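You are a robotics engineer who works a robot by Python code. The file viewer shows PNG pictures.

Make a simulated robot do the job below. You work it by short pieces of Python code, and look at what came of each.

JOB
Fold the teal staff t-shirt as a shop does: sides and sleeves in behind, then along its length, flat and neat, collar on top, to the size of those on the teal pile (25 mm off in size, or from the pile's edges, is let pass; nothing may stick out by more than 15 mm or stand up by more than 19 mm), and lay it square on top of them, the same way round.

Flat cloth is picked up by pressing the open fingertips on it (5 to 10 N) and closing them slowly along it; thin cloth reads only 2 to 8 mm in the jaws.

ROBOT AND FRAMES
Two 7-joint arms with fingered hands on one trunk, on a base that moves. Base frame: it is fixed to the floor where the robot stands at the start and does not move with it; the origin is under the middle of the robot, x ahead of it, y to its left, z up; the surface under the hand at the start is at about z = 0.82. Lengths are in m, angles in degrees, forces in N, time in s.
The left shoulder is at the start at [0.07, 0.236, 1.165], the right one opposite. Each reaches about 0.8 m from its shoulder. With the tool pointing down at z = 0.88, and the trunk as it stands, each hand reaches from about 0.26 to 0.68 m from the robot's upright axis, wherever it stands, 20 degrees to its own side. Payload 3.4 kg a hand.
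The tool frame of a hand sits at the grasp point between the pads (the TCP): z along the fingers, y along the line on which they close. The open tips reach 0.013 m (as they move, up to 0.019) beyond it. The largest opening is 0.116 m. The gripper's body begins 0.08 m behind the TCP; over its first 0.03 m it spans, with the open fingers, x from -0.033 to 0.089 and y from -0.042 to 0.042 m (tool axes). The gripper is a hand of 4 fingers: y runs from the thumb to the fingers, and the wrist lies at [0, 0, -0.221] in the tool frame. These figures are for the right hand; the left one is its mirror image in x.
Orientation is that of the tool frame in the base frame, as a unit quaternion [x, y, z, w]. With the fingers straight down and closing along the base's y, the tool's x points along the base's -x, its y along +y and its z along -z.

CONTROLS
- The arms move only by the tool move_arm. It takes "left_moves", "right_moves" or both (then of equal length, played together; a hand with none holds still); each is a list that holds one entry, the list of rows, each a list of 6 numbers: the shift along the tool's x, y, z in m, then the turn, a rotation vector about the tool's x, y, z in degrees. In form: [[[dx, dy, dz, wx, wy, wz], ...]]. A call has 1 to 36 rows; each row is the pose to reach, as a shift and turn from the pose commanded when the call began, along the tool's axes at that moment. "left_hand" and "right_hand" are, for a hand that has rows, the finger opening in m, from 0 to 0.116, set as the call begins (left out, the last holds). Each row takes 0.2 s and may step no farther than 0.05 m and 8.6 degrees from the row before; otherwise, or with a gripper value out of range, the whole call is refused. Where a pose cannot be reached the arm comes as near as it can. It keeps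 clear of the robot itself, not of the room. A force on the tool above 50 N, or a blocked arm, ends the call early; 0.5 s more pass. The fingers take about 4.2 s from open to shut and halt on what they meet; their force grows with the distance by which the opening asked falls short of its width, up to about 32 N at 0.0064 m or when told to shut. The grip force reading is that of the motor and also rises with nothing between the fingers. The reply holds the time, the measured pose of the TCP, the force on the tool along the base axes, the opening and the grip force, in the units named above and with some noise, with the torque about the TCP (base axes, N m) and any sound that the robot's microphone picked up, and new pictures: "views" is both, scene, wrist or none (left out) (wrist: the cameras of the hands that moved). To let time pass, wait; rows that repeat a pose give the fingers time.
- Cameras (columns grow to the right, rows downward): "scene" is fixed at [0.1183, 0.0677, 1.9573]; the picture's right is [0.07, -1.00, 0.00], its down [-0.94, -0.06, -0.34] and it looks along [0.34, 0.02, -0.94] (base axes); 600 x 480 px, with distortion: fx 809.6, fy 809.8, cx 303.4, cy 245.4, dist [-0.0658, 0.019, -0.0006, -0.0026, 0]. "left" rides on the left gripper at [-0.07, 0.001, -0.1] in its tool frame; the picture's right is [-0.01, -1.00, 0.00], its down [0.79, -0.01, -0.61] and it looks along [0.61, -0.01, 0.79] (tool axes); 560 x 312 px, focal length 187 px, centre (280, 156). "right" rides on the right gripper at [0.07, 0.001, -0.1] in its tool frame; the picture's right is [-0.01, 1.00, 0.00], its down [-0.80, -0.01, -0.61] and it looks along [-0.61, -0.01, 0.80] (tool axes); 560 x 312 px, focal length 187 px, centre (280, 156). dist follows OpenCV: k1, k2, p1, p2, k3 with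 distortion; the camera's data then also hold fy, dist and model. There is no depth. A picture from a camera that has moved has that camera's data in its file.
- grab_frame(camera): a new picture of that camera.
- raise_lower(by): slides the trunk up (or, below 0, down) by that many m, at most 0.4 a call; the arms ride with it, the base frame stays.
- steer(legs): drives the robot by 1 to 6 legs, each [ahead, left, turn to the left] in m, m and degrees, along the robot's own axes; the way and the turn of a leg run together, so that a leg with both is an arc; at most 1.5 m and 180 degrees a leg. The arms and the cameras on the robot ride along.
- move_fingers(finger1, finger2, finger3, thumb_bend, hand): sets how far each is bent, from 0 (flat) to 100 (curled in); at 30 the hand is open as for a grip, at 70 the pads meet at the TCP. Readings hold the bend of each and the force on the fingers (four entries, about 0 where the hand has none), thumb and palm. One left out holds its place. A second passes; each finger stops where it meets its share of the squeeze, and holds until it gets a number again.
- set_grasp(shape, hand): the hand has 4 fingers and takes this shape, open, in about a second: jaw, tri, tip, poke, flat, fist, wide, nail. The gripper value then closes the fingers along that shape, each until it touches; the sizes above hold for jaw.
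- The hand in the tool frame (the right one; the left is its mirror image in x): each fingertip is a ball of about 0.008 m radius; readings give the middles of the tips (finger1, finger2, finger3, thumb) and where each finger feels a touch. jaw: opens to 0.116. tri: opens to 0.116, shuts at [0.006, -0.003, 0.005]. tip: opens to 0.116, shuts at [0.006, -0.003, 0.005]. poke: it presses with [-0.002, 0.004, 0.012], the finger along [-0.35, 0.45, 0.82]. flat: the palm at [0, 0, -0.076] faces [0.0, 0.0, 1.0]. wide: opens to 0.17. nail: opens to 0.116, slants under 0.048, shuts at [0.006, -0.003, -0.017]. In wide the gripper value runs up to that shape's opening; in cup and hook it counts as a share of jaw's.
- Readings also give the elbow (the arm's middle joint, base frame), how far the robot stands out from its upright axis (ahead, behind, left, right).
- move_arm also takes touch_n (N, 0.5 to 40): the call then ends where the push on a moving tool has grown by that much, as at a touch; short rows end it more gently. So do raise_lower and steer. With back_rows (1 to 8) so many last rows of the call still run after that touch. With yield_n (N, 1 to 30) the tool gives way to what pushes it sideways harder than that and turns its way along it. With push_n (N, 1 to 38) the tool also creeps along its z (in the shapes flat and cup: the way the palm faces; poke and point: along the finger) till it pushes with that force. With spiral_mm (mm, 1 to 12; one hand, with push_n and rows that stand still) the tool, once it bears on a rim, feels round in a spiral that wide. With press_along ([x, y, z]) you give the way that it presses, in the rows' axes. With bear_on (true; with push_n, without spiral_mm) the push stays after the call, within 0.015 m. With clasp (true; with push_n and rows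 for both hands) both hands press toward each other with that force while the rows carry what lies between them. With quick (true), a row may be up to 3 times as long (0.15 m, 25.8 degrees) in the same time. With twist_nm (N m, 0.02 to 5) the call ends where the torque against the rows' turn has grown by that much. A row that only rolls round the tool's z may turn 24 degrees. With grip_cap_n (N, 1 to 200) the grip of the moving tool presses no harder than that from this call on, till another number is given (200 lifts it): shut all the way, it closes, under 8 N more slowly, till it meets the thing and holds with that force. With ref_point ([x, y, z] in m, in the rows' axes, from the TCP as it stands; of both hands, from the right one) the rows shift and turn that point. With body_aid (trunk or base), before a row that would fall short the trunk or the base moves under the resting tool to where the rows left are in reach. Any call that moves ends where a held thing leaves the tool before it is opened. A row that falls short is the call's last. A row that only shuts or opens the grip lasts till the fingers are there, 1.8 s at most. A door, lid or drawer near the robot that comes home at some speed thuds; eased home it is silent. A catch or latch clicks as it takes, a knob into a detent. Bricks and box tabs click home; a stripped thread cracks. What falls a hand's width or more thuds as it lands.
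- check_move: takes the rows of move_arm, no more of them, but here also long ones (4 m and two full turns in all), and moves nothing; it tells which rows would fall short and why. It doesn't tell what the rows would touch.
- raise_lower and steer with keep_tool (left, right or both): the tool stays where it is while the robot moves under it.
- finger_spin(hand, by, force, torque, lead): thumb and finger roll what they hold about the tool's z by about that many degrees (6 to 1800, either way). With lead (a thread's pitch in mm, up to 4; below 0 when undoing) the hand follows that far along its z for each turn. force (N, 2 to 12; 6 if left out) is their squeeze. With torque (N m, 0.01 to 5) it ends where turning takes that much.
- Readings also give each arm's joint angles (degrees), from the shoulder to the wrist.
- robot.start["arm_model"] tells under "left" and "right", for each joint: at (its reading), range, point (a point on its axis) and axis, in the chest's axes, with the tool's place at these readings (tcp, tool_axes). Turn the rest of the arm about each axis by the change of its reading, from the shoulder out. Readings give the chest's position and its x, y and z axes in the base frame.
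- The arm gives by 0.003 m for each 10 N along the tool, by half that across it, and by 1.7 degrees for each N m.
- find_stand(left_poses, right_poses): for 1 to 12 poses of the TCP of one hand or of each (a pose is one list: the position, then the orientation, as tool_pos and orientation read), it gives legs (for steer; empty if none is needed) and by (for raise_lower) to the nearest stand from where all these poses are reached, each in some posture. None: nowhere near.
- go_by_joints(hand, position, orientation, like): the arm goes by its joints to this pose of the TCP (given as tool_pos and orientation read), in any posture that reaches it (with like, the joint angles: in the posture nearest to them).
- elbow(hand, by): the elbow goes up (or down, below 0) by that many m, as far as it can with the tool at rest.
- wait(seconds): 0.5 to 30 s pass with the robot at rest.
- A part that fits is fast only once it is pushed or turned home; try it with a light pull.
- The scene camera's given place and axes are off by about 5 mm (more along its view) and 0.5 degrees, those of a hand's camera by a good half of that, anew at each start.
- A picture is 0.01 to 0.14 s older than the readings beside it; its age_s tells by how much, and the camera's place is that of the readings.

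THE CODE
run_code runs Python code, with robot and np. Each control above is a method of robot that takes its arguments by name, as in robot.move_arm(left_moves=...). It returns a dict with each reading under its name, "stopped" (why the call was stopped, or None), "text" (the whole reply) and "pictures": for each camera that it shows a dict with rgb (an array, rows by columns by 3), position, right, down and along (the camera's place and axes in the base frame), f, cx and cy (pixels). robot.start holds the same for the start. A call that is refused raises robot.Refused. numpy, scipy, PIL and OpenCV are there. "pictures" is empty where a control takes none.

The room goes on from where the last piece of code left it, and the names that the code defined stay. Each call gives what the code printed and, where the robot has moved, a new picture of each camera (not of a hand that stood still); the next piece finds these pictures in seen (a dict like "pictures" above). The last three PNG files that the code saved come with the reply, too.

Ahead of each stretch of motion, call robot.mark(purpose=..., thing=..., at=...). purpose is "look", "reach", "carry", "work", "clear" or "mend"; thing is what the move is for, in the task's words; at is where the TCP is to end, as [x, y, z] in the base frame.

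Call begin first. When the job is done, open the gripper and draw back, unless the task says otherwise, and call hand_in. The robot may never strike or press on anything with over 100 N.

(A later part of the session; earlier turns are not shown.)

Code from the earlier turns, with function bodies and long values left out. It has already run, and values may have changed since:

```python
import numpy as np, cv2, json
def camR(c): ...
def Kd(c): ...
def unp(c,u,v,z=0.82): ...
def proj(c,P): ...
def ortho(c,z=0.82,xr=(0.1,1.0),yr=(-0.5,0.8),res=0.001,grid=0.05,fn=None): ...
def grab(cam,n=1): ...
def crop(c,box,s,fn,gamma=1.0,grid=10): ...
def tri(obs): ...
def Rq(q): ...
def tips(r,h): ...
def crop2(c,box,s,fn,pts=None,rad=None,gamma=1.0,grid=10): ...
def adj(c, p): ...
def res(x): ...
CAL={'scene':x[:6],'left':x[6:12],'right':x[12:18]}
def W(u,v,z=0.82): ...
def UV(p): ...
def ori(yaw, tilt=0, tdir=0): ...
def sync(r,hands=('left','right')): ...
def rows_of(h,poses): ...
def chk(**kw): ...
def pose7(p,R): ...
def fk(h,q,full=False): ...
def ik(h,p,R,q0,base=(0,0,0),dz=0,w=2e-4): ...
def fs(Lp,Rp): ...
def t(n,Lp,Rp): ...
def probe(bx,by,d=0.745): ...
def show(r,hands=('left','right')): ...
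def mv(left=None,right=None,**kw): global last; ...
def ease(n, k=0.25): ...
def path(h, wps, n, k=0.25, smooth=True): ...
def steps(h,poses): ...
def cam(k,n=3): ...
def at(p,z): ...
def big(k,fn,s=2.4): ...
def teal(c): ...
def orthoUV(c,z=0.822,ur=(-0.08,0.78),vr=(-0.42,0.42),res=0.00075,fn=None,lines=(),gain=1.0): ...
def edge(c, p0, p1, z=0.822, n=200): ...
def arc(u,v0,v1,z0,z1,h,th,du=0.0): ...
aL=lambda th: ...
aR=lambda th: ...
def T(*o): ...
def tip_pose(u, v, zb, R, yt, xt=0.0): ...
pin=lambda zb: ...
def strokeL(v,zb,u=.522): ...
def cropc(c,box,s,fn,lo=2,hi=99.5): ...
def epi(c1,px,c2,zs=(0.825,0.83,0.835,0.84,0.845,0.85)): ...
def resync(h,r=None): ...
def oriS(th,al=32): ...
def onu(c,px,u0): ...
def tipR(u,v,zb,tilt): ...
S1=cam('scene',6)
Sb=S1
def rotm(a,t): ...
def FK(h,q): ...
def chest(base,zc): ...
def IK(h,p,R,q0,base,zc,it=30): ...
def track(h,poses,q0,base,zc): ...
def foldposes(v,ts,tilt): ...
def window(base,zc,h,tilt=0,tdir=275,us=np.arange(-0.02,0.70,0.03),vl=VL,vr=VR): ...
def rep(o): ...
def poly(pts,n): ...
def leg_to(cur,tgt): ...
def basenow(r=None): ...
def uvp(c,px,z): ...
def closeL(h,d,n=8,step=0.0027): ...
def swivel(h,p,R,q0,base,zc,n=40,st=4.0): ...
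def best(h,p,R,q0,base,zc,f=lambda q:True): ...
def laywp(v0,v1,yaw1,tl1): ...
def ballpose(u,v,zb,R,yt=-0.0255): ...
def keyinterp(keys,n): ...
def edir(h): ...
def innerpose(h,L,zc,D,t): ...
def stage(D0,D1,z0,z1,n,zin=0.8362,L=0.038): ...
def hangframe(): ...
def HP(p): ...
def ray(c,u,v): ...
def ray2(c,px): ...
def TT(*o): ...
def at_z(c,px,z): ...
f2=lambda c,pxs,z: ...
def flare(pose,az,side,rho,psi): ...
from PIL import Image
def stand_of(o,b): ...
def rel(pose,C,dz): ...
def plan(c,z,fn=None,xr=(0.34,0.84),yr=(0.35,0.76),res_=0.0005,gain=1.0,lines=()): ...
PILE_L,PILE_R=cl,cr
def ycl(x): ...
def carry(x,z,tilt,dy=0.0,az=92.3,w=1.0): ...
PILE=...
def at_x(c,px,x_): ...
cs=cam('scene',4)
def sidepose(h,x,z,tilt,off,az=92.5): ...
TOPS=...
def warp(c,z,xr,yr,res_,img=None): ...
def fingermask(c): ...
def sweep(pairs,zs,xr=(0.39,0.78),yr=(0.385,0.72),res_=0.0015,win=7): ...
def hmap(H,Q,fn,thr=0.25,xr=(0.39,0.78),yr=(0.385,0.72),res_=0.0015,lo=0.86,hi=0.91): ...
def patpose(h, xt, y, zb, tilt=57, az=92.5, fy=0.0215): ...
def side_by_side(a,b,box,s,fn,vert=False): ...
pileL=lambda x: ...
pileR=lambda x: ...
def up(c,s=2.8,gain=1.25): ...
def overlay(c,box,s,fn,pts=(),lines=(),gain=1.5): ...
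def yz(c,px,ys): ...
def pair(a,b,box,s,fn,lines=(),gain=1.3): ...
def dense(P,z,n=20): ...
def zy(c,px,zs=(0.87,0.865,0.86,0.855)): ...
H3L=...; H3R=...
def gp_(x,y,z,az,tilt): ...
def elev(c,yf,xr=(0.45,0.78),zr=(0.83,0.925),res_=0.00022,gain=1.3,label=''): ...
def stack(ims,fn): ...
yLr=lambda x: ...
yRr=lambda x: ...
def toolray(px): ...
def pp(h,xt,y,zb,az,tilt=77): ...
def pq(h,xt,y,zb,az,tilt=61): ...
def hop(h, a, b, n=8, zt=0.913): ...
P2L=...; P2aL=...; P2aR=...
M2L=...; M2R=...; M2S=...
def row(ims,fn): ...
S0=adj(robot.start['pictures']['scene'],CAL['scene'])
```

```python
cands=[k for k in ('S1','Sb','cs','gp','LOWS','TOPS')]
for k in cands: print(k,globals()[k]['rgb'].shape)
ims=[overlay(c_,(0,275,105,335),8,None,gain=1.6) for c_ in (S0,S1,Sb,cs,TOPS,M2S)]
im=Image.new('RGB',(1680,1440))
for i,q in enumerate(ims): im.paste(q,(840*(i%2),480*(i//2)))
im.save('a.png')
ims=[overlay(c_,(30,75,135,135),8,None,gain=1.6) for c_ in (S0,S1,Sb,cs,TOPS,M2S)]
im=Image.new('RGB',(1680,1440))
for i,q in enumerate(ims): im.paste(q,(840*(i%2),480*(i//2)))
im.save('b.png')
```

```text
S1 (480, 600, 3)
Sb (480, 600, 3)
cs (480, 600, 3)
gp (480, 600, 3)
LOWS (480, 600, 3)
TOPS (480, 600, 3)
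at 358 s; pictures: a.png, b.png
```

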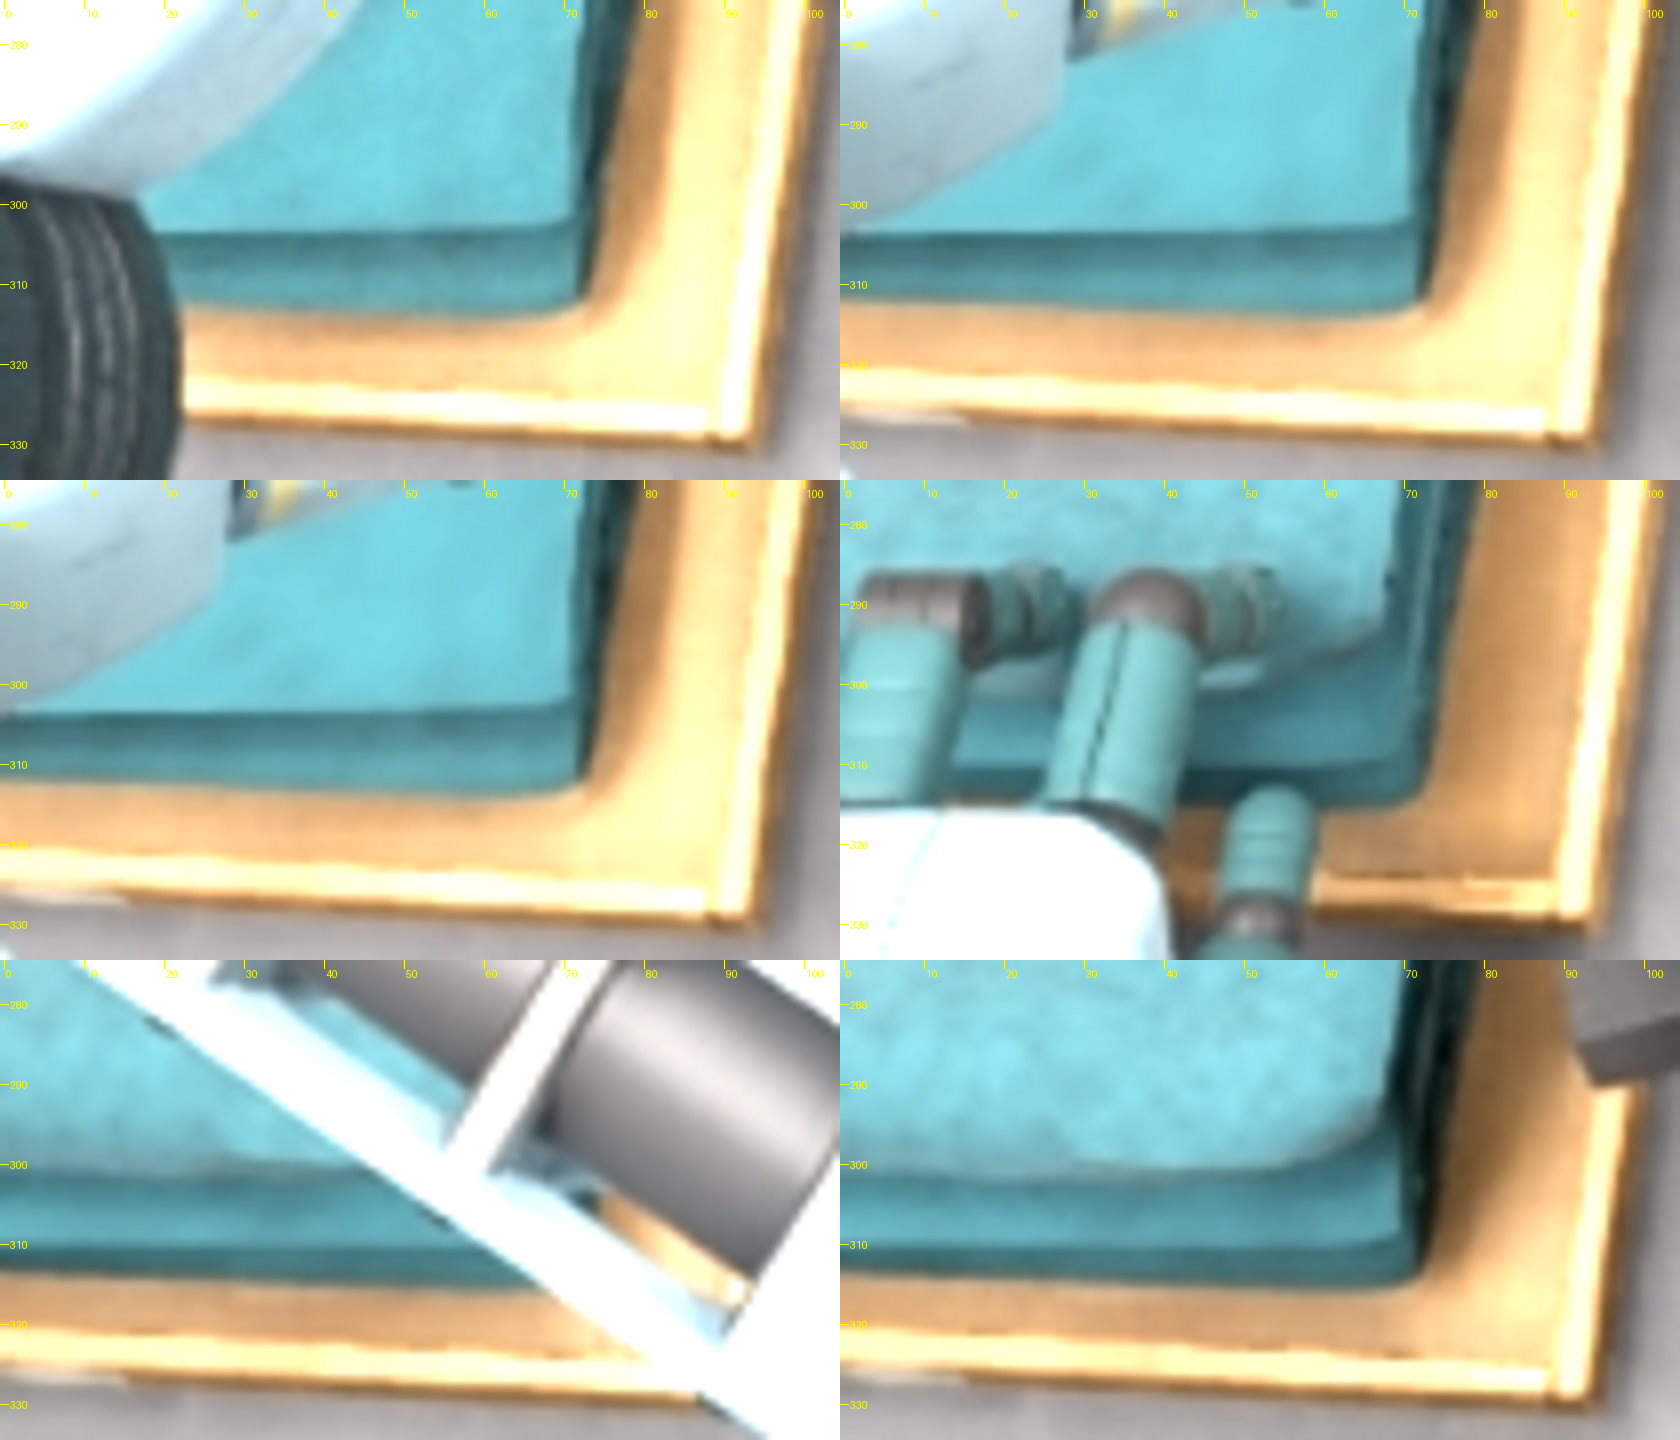

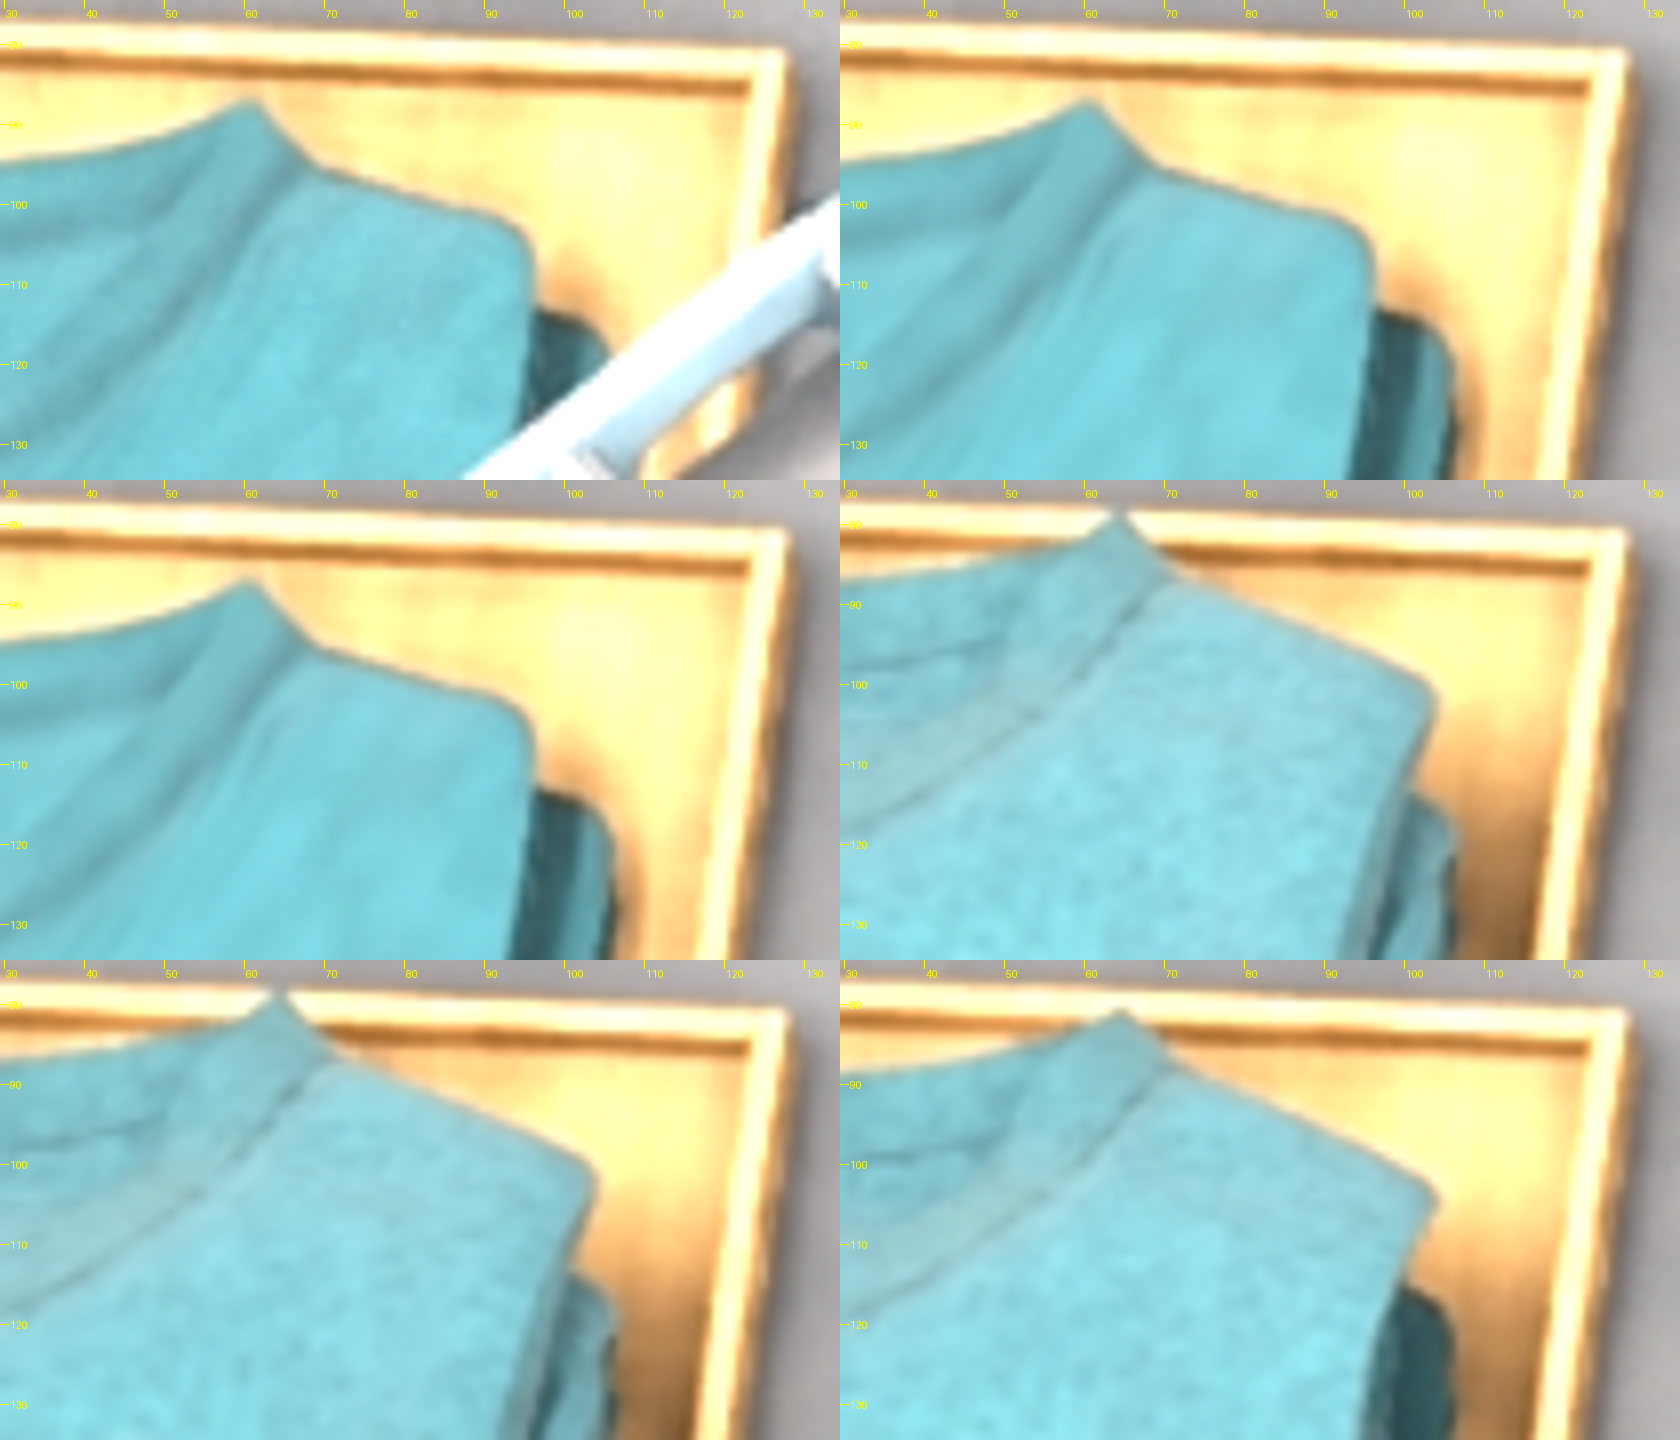

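```python
row([overlay(PILE_L,(205,20,260,75),14,None,gain=1.4),overlay(PILE_R,(300,15,355,70),14,None,gain=1.2)],'a.png')
row([overlay(PILE_L,(80,50,135,105),10,None,gain=1.6),overlay(PILE_L,(125,135,180,190),10,None,gain=1.6),overlay(PILE_R,(435,50,490,105),10,None,gain=1.4)],'b.png')
row([plan(PILE_L,0.855,None,lines=[PILE],gain=1.4),plan(PILE_R,0.855,None,lines=[PILE],gain=1.3)],'c.png')
```

```text
at 358 s; pictures: a.png, b.png, c.png
```

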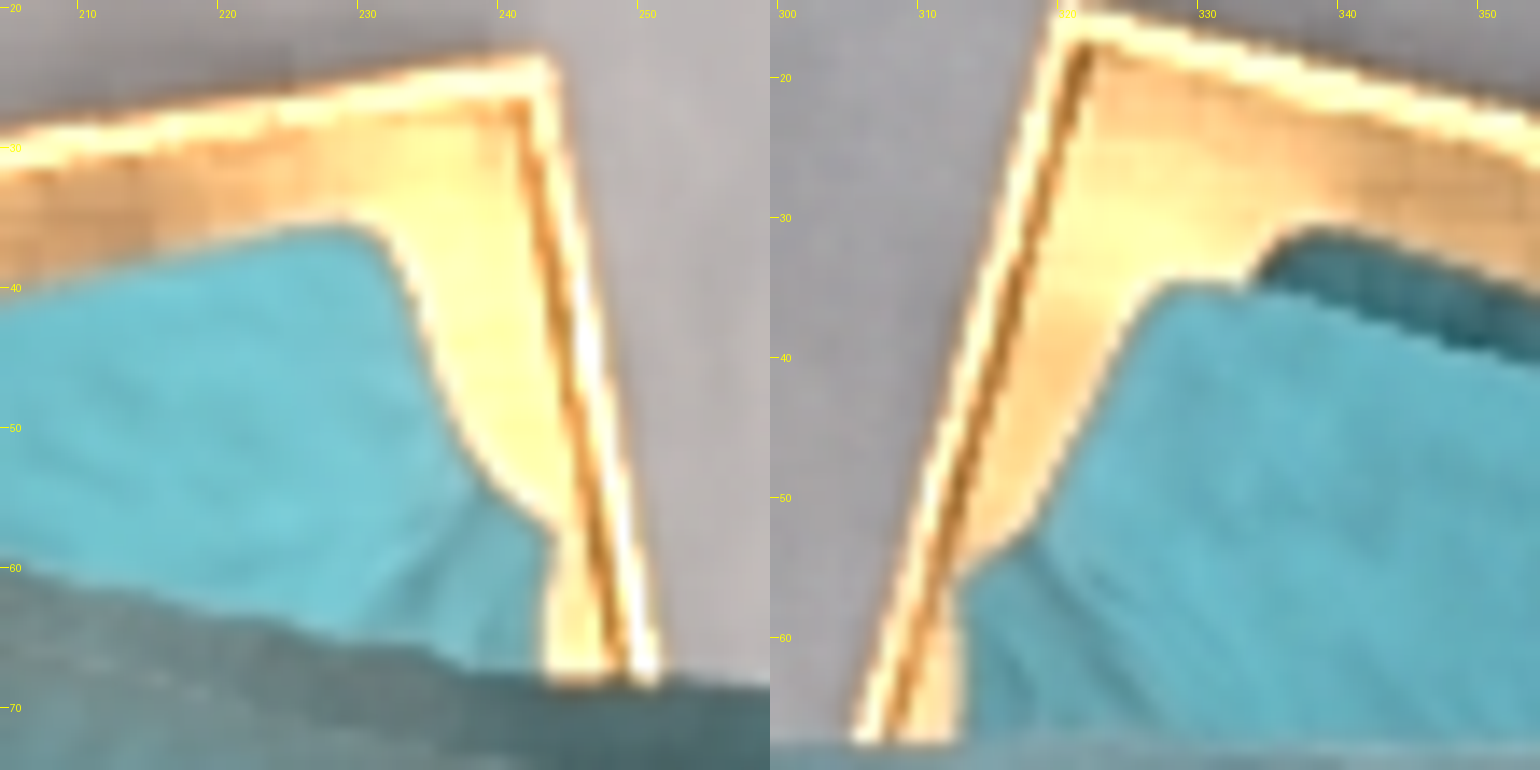

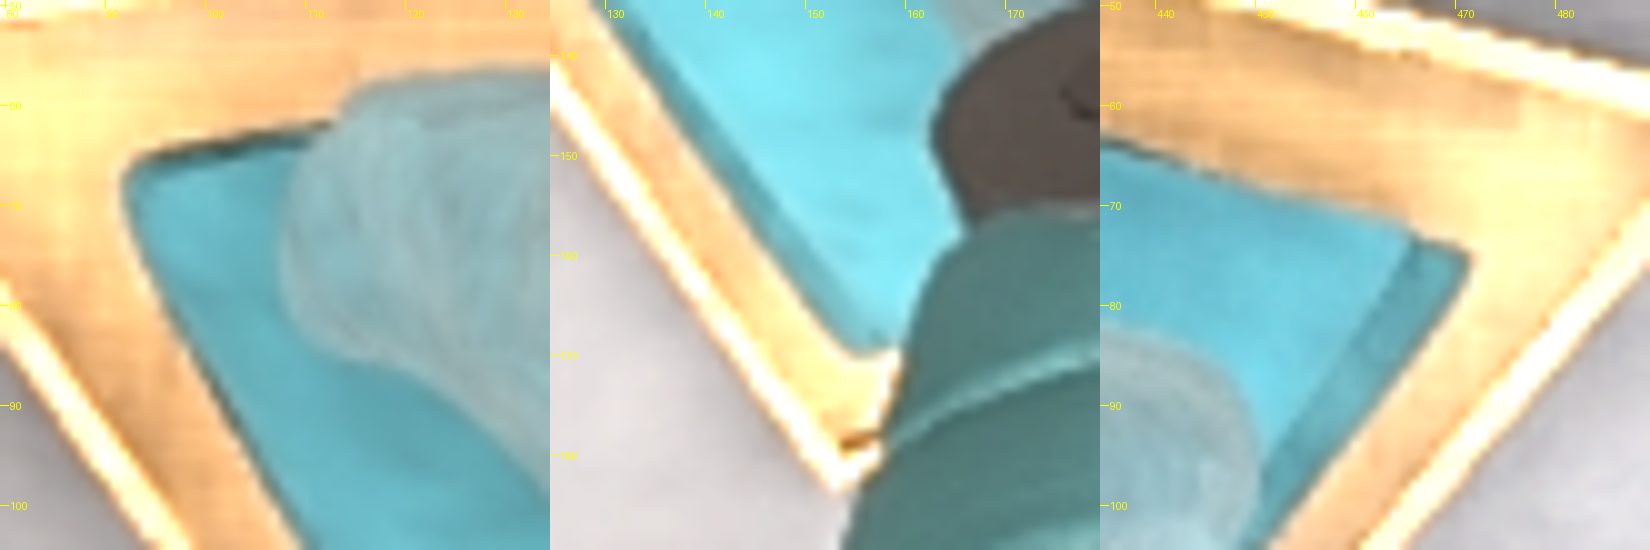

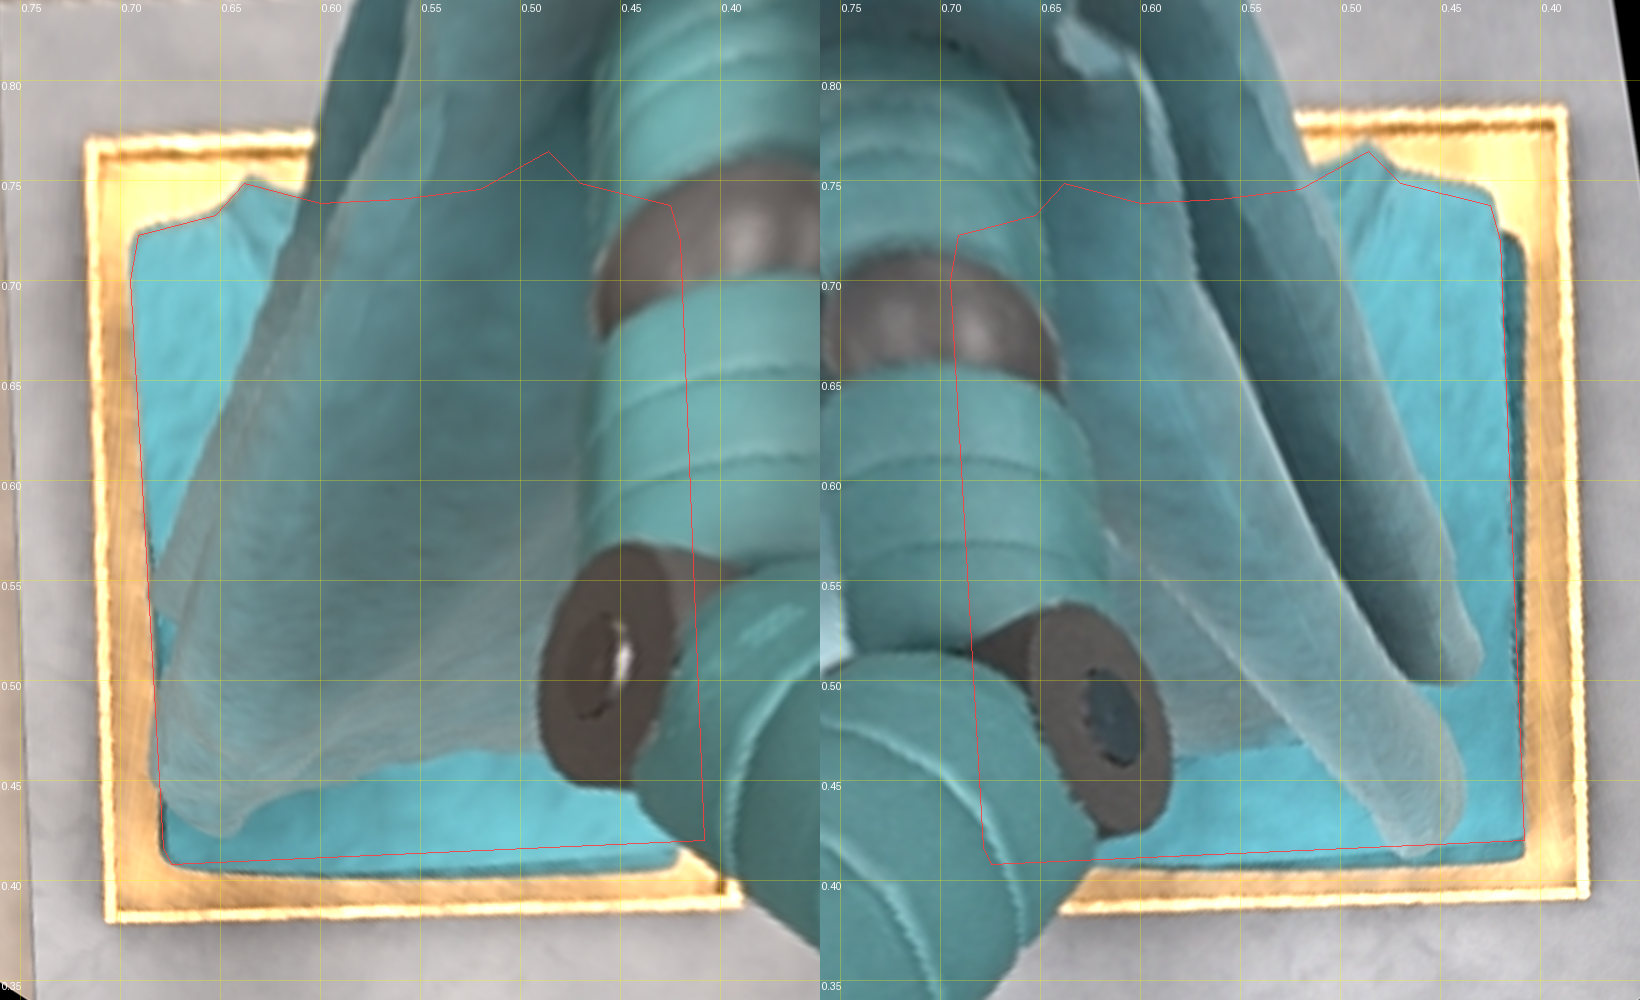

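```python
PL=path('left',[pq('left',0.585,0.722,0.916,78,64),pq('left',0.672,0.660,0.922,86,60),pq('left',0.705,0.634,0.904,89,59)],11)
PR=path('right',[pq('right',0.592,0.374,0.916,106,64),pq('right',0.684,0.432,0.922,98,60),pq('right',0.718,0.458,0.904,94,59)],11)
PL2=[pq('left',0.705,0.634,z_,89,59) for z_ in (0.894,0.886,0.881,0.8785,0.8785)]; PR2=[pq('right',0.718,0.458,z_,94,59) for z_ in (0.894,0.886,0.881,0.8785,0.8785)]
c=chk(left=PL+PL2,right=PR+PR2); print(steps('left',PL),steps('right',PR))
for h,P_ in (('left',PL),('right',PR)):
    fx=0.019 if h=='left' else -0.019
    print(h,[np.round(p+R@np.array([fx,max(0.0215,0.043-0.0027*(i-1)),0.005]),3).tolist() for i,(p,R) in enumerate(P_)])
if 'every row is in reach' in c['text']:
    robot.mark(purpose='reach',thing='shoulders of the folded teal t-shirt',at=[float(v) for v in PL2[-1][0]])
    r=mv(PL,PR,left_hand=0.027,right_hand=0.027); show(r)
    Q0L=cam('left'); Q0R=cam('right'); F0={h:np.array(r[h+'_force']) for h in ('left','right')}
    if abs(r['left_finger_gap']-0.027)<0.003 and abs(r['right_finger_gap']-0.027)<0.003:
        r=mv(PL2,PR2,touch_n=5); show(r)
        if r['stopped']: resync('left'); resync('right')
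        for h in ('left','right'): print(h,np.round(tips(r,h),4),np.round(np.array(r[h+'_force'])-F0[h],1))
    Q1S=cam('scene'); Q1L=cam('left'); Q1R=cam('right')
    up(Q1L,3,1.5).save('a.png'); up(Q1R,3,1.3).save('b.png')
```

```text
every row is in reach
left fingertips at the last pose, as now bent (base frame): [[0.694, 0.672, 0.868], [0.693, 0.634, 0.868], [0.737, 0.633, 0.94], [0.737, 0.67, 0.94]]
right fingertips at the last pose, as now bent (base frame): [[0.709, 0.419, 0.867], [0.706, 0.457, 0.867], [0.75, 0.46, 0.94], [0.753, 0.423, 0.94]]
(np.float64(0.029), np.float64(2.3)) (np.float64(0.029), np.float64(2.4))
left [[0.512, 0.737, 0.869], [0.527, 0.736, 0.881], [0.55, 0.731, 0.897], [0.575, 0.725, 0.909], [0.599, 0.714, 0.914], [0.622, 0.698, 0.919], [0.646, 0.679, 0.922], [0.668, 0.661, 0.925], [0.689, 0.646, 0.921], [0.701, 0.637, 0.915], [0.705, 0.634, 0.912]]
right [[0.526, 0.358, 0.869], [0.539, 0.36, 0.882], [0.56, 0.365, 0.898], [0.584, 0.372, 0.909], [0.609, 0.383, 0.915], [0.634, 0.398, 0.919], [0.659, 0.416, 0.923], [0.682, 0.432, 0.925], [0.703, 0.447, 0.92], [0.715, 0.455, 0.915], [0.718, 0.458, 0.912]]
t 360.8 stopped: None base [-0.0762, 0.53, 2.3] chest [-0.0717, 0.5306, 1.132]
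  left [0.711  0.6523 0.9312] uv [0.981 0.211] dcmd mm [-1.1 -0.6 -1.8] deg [-0.2  0.1 -0.2] F [-2.5, -1.7, 4.0] gap 0.0281 grip 0.1 ff [0.0, 0.1, 0.0, 0.0, 0.0, 0.0] q [70.2, 8.8, -64.9, 47.7, -158.1, 44.0, 47.3]
  right [0.7256 0.4397 0.9308] uv [0.768 0.207] dcmd mm [-0.5  0.2 -2.2] deg [ 0.4  0.2 -0.1] F [-1.2, 2.7, 1.0] gap 0.0273 grip 0.1 ff [0.0, 0.0, 0.0, 0.1, 0.1, 0.1] q [70.8, 11.6, -65.7, 47.6, -156.0, 42.9, 47.1]
t 363.2 stopped: None base [-0.0762, 0.53, 2.3] chest [-0.0722, 0.5305, 1.1329]
  left [0.711  0.6525 0.906 ] uv [0.981 0.211] dcmd mm [-1.1 -0.4 -1.5] deg [-0.2  0.1 -0.2] F [-1.4, -2.6, 4.9] gap 0.0278 grip 0.1 ff [0.1, 0.0, 0.1, 0.0, 0.1, 0.1] q [71.8, 8.5, -74.1, 44.3, -155.3, 39.3, 53.2]
  right [0.7248 0.439  0.9065] uv [0.767 0.206] dcmd mm [-1.3 -0.5 -1. ] deg [ 0.4  0.2 -0.1] F [-0.4, 3.1, 3.4] gap 0.0267 grip 0.0 ff [0.1, 0.1, 0.1, 0.0, 0.0, 0.1] q [72.3, 11.6, -74.8, 44.7, -153.2, 38.5, 52.9]
left [[0.7048 0.672  0.8853]
 [0.7035 0.6341 0.8862]
 [0.7268 0.6331 0.9224]
 [0.7258 0.6696 0.9226]] [ 1.1 -0.9  0.9]
right [[0.7193 0.4198 0.886 ]
 [0.7171 0.458  0.8862]
 [0.7388 0.4584 0.9224]
 [0.7412 0.4219 0.9222]] [0.8 0.4 2.4]
at 363 s; pictures: scene, right, left, a.png, b.png
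```

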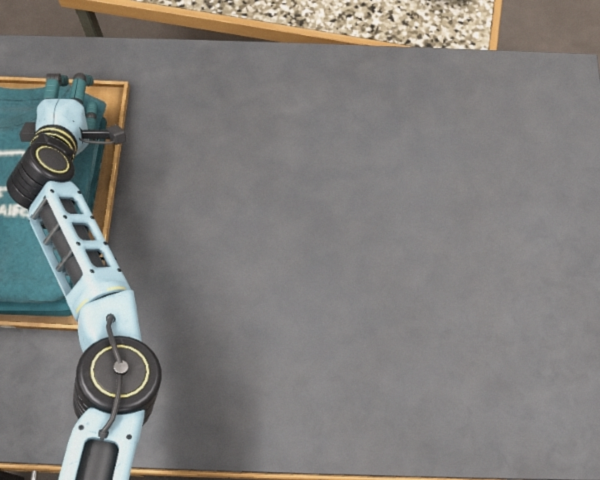

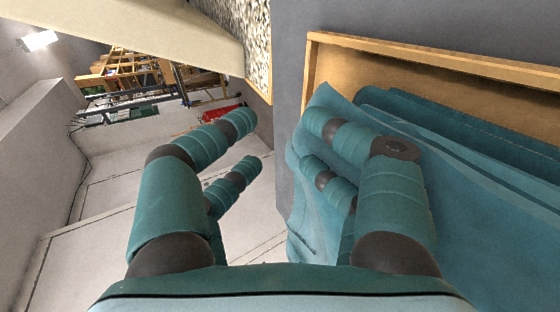

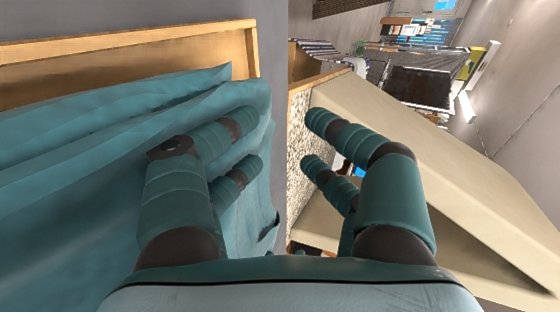

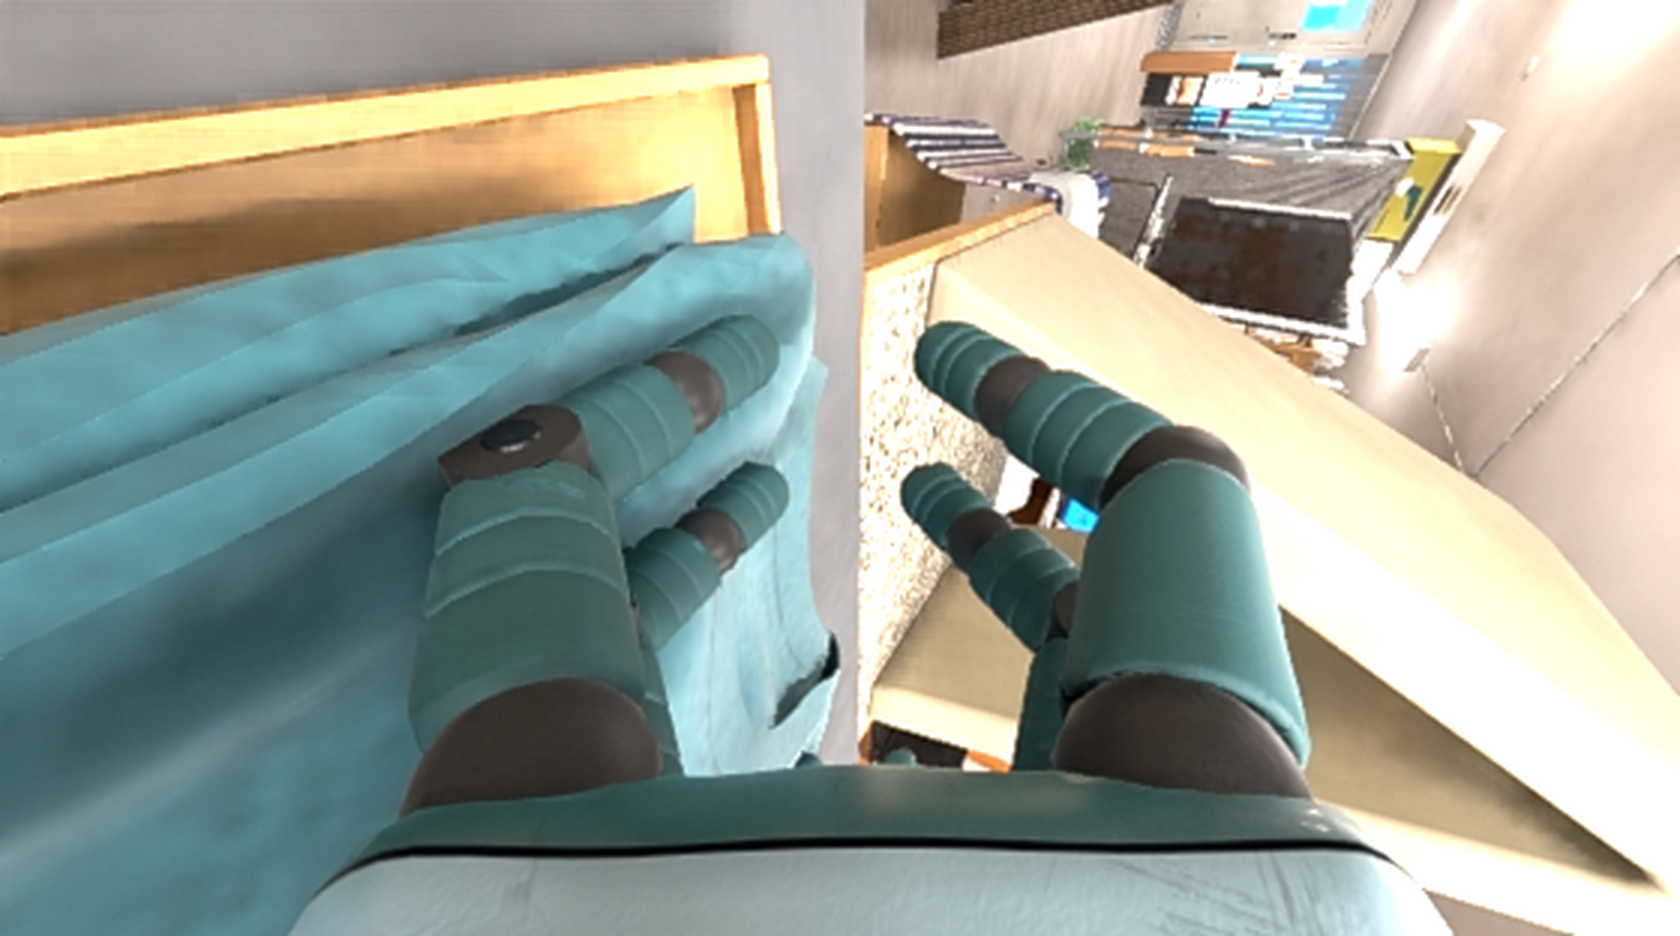

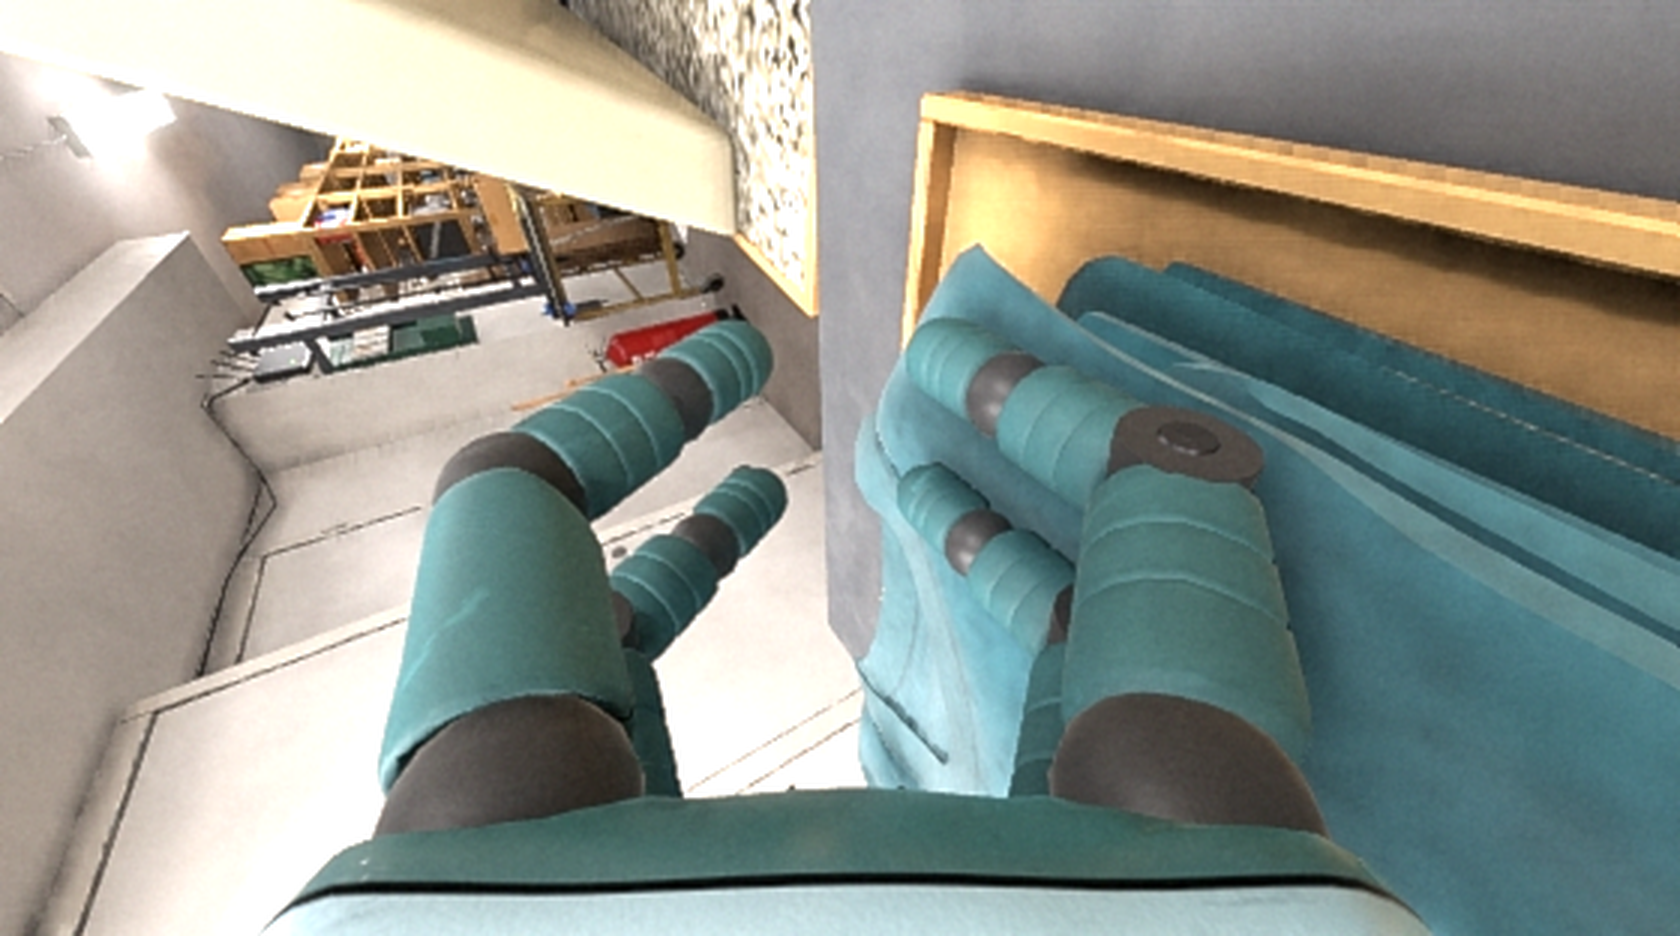

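```python
PL=path('left',[pq('left',0.696,0.642,0.8778,89,59)],6); PR=path('right',[pq('right',0.716,0.466,0.8788,94,59)],6)
c=chk(left=PL,right=PR)
if 'every row is in reach' in c['text']:
    robot.mark(purpose='work',thing='top half of the folded teal t-shirt (square it)',at=[float(v) for v in PL[-1][0]])
    r=mv(PL,PR,touch_n=6); show(r)
    if r['stopped']: resync('left'); resync('right')
    for h in ('left','right'): print(h,np.round(tips(r,h),4),np.round(np.array(r[h+'_force'])-F0[h],1))
    Q2S=cam('scene'); Q2L=cam('left'); Q2R=cam('right')
    k=dict(xr=(0.58,0.80),res_=0.0003,lines=[PILE])
    row([plan(Q1L,0.875,None,yr=(0.60,0.72),gain=1.6,**k),plan(Q2L,0.875,None,yr=(0.60,0.72),gain=1.6,**k),plan(Q1R,0.872,None,yr=(0.38,0.50),gain=1.4,**k),plan(Q2R,0.872,None,yr=(0.38,0.50),gain=1.4,**k)],'a.png')
    pair(Q1S,Q2S,(0,60,160,330),4.5,'b.png'); up(Q2L,3,1.5).save('c.png')
```

```text
every row is in reach
left fingertips at the last pose, as now bent (base frame): [[0.695, 0.68, 0.885], [0.694, 0.642, 0.885], [0.717, 0.642, 0.922], [0.717, 0.679, 0.922]]
right fingertips at the last pose, as now bent (base frame): [[0.718, 0.428, 0.886], [0.715, 0.466, 0.886], [0.737, 0.467, 0.922], [0.739, 0.43, 0.922]]
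t 364.9 stopped: None base [-0.0762, 0.53, 2.3] chest [-0.0721, 0.5303, 1.1328]
  left [0.7017 0.6608 0.9053] uv [0.99  0.202] dcmd mm [-1.4 -0.1 -1.5] deg [-0.1  0.1 -0.1] F [-0.3, -3.0, 5.0] gap 0.0284 grip 0.0 ff [0.0, 0.0, 0.1, 0.0, 0.0, 0.0] q [72.4, 13.1, -78.0, 51.1, -154.6, 40.9, 57.2]
  right [0.7234 0.4467 0.9063] uv [0.775 0.205] dcmd mm [-0.7 -0.8 -1.5] deg [0.3 0.2 0. ] F [-0.2, 1.2, 2.8] gap 0.0273 grip 0.0 ff [0.1, 0.1, 0.1, 0.1, 0.0, 0.0] q [72.3, 10.7, -74.9, 44.5, -154.0, 39.0, 53.7]
left [[0.694  0.68   0.8848]
 [0.6943 0.6424 0.8854]
 [0.7175 0.6414 0.9217]
 [0.7164 0.6779 0.922 ]] [ 2.2 -1.3  1. ]
right [[0.7168 0.4273 0.8852]
 [0.7148 0.4646 0.8843]
 [0.7373 0.4661 0.9222]
 [0.7398 0.4297 0.922 ]] [ 1.  -1.5  1.8]
at 369 s; pictures: scene, right, left, a.png, b.png, c.png
```

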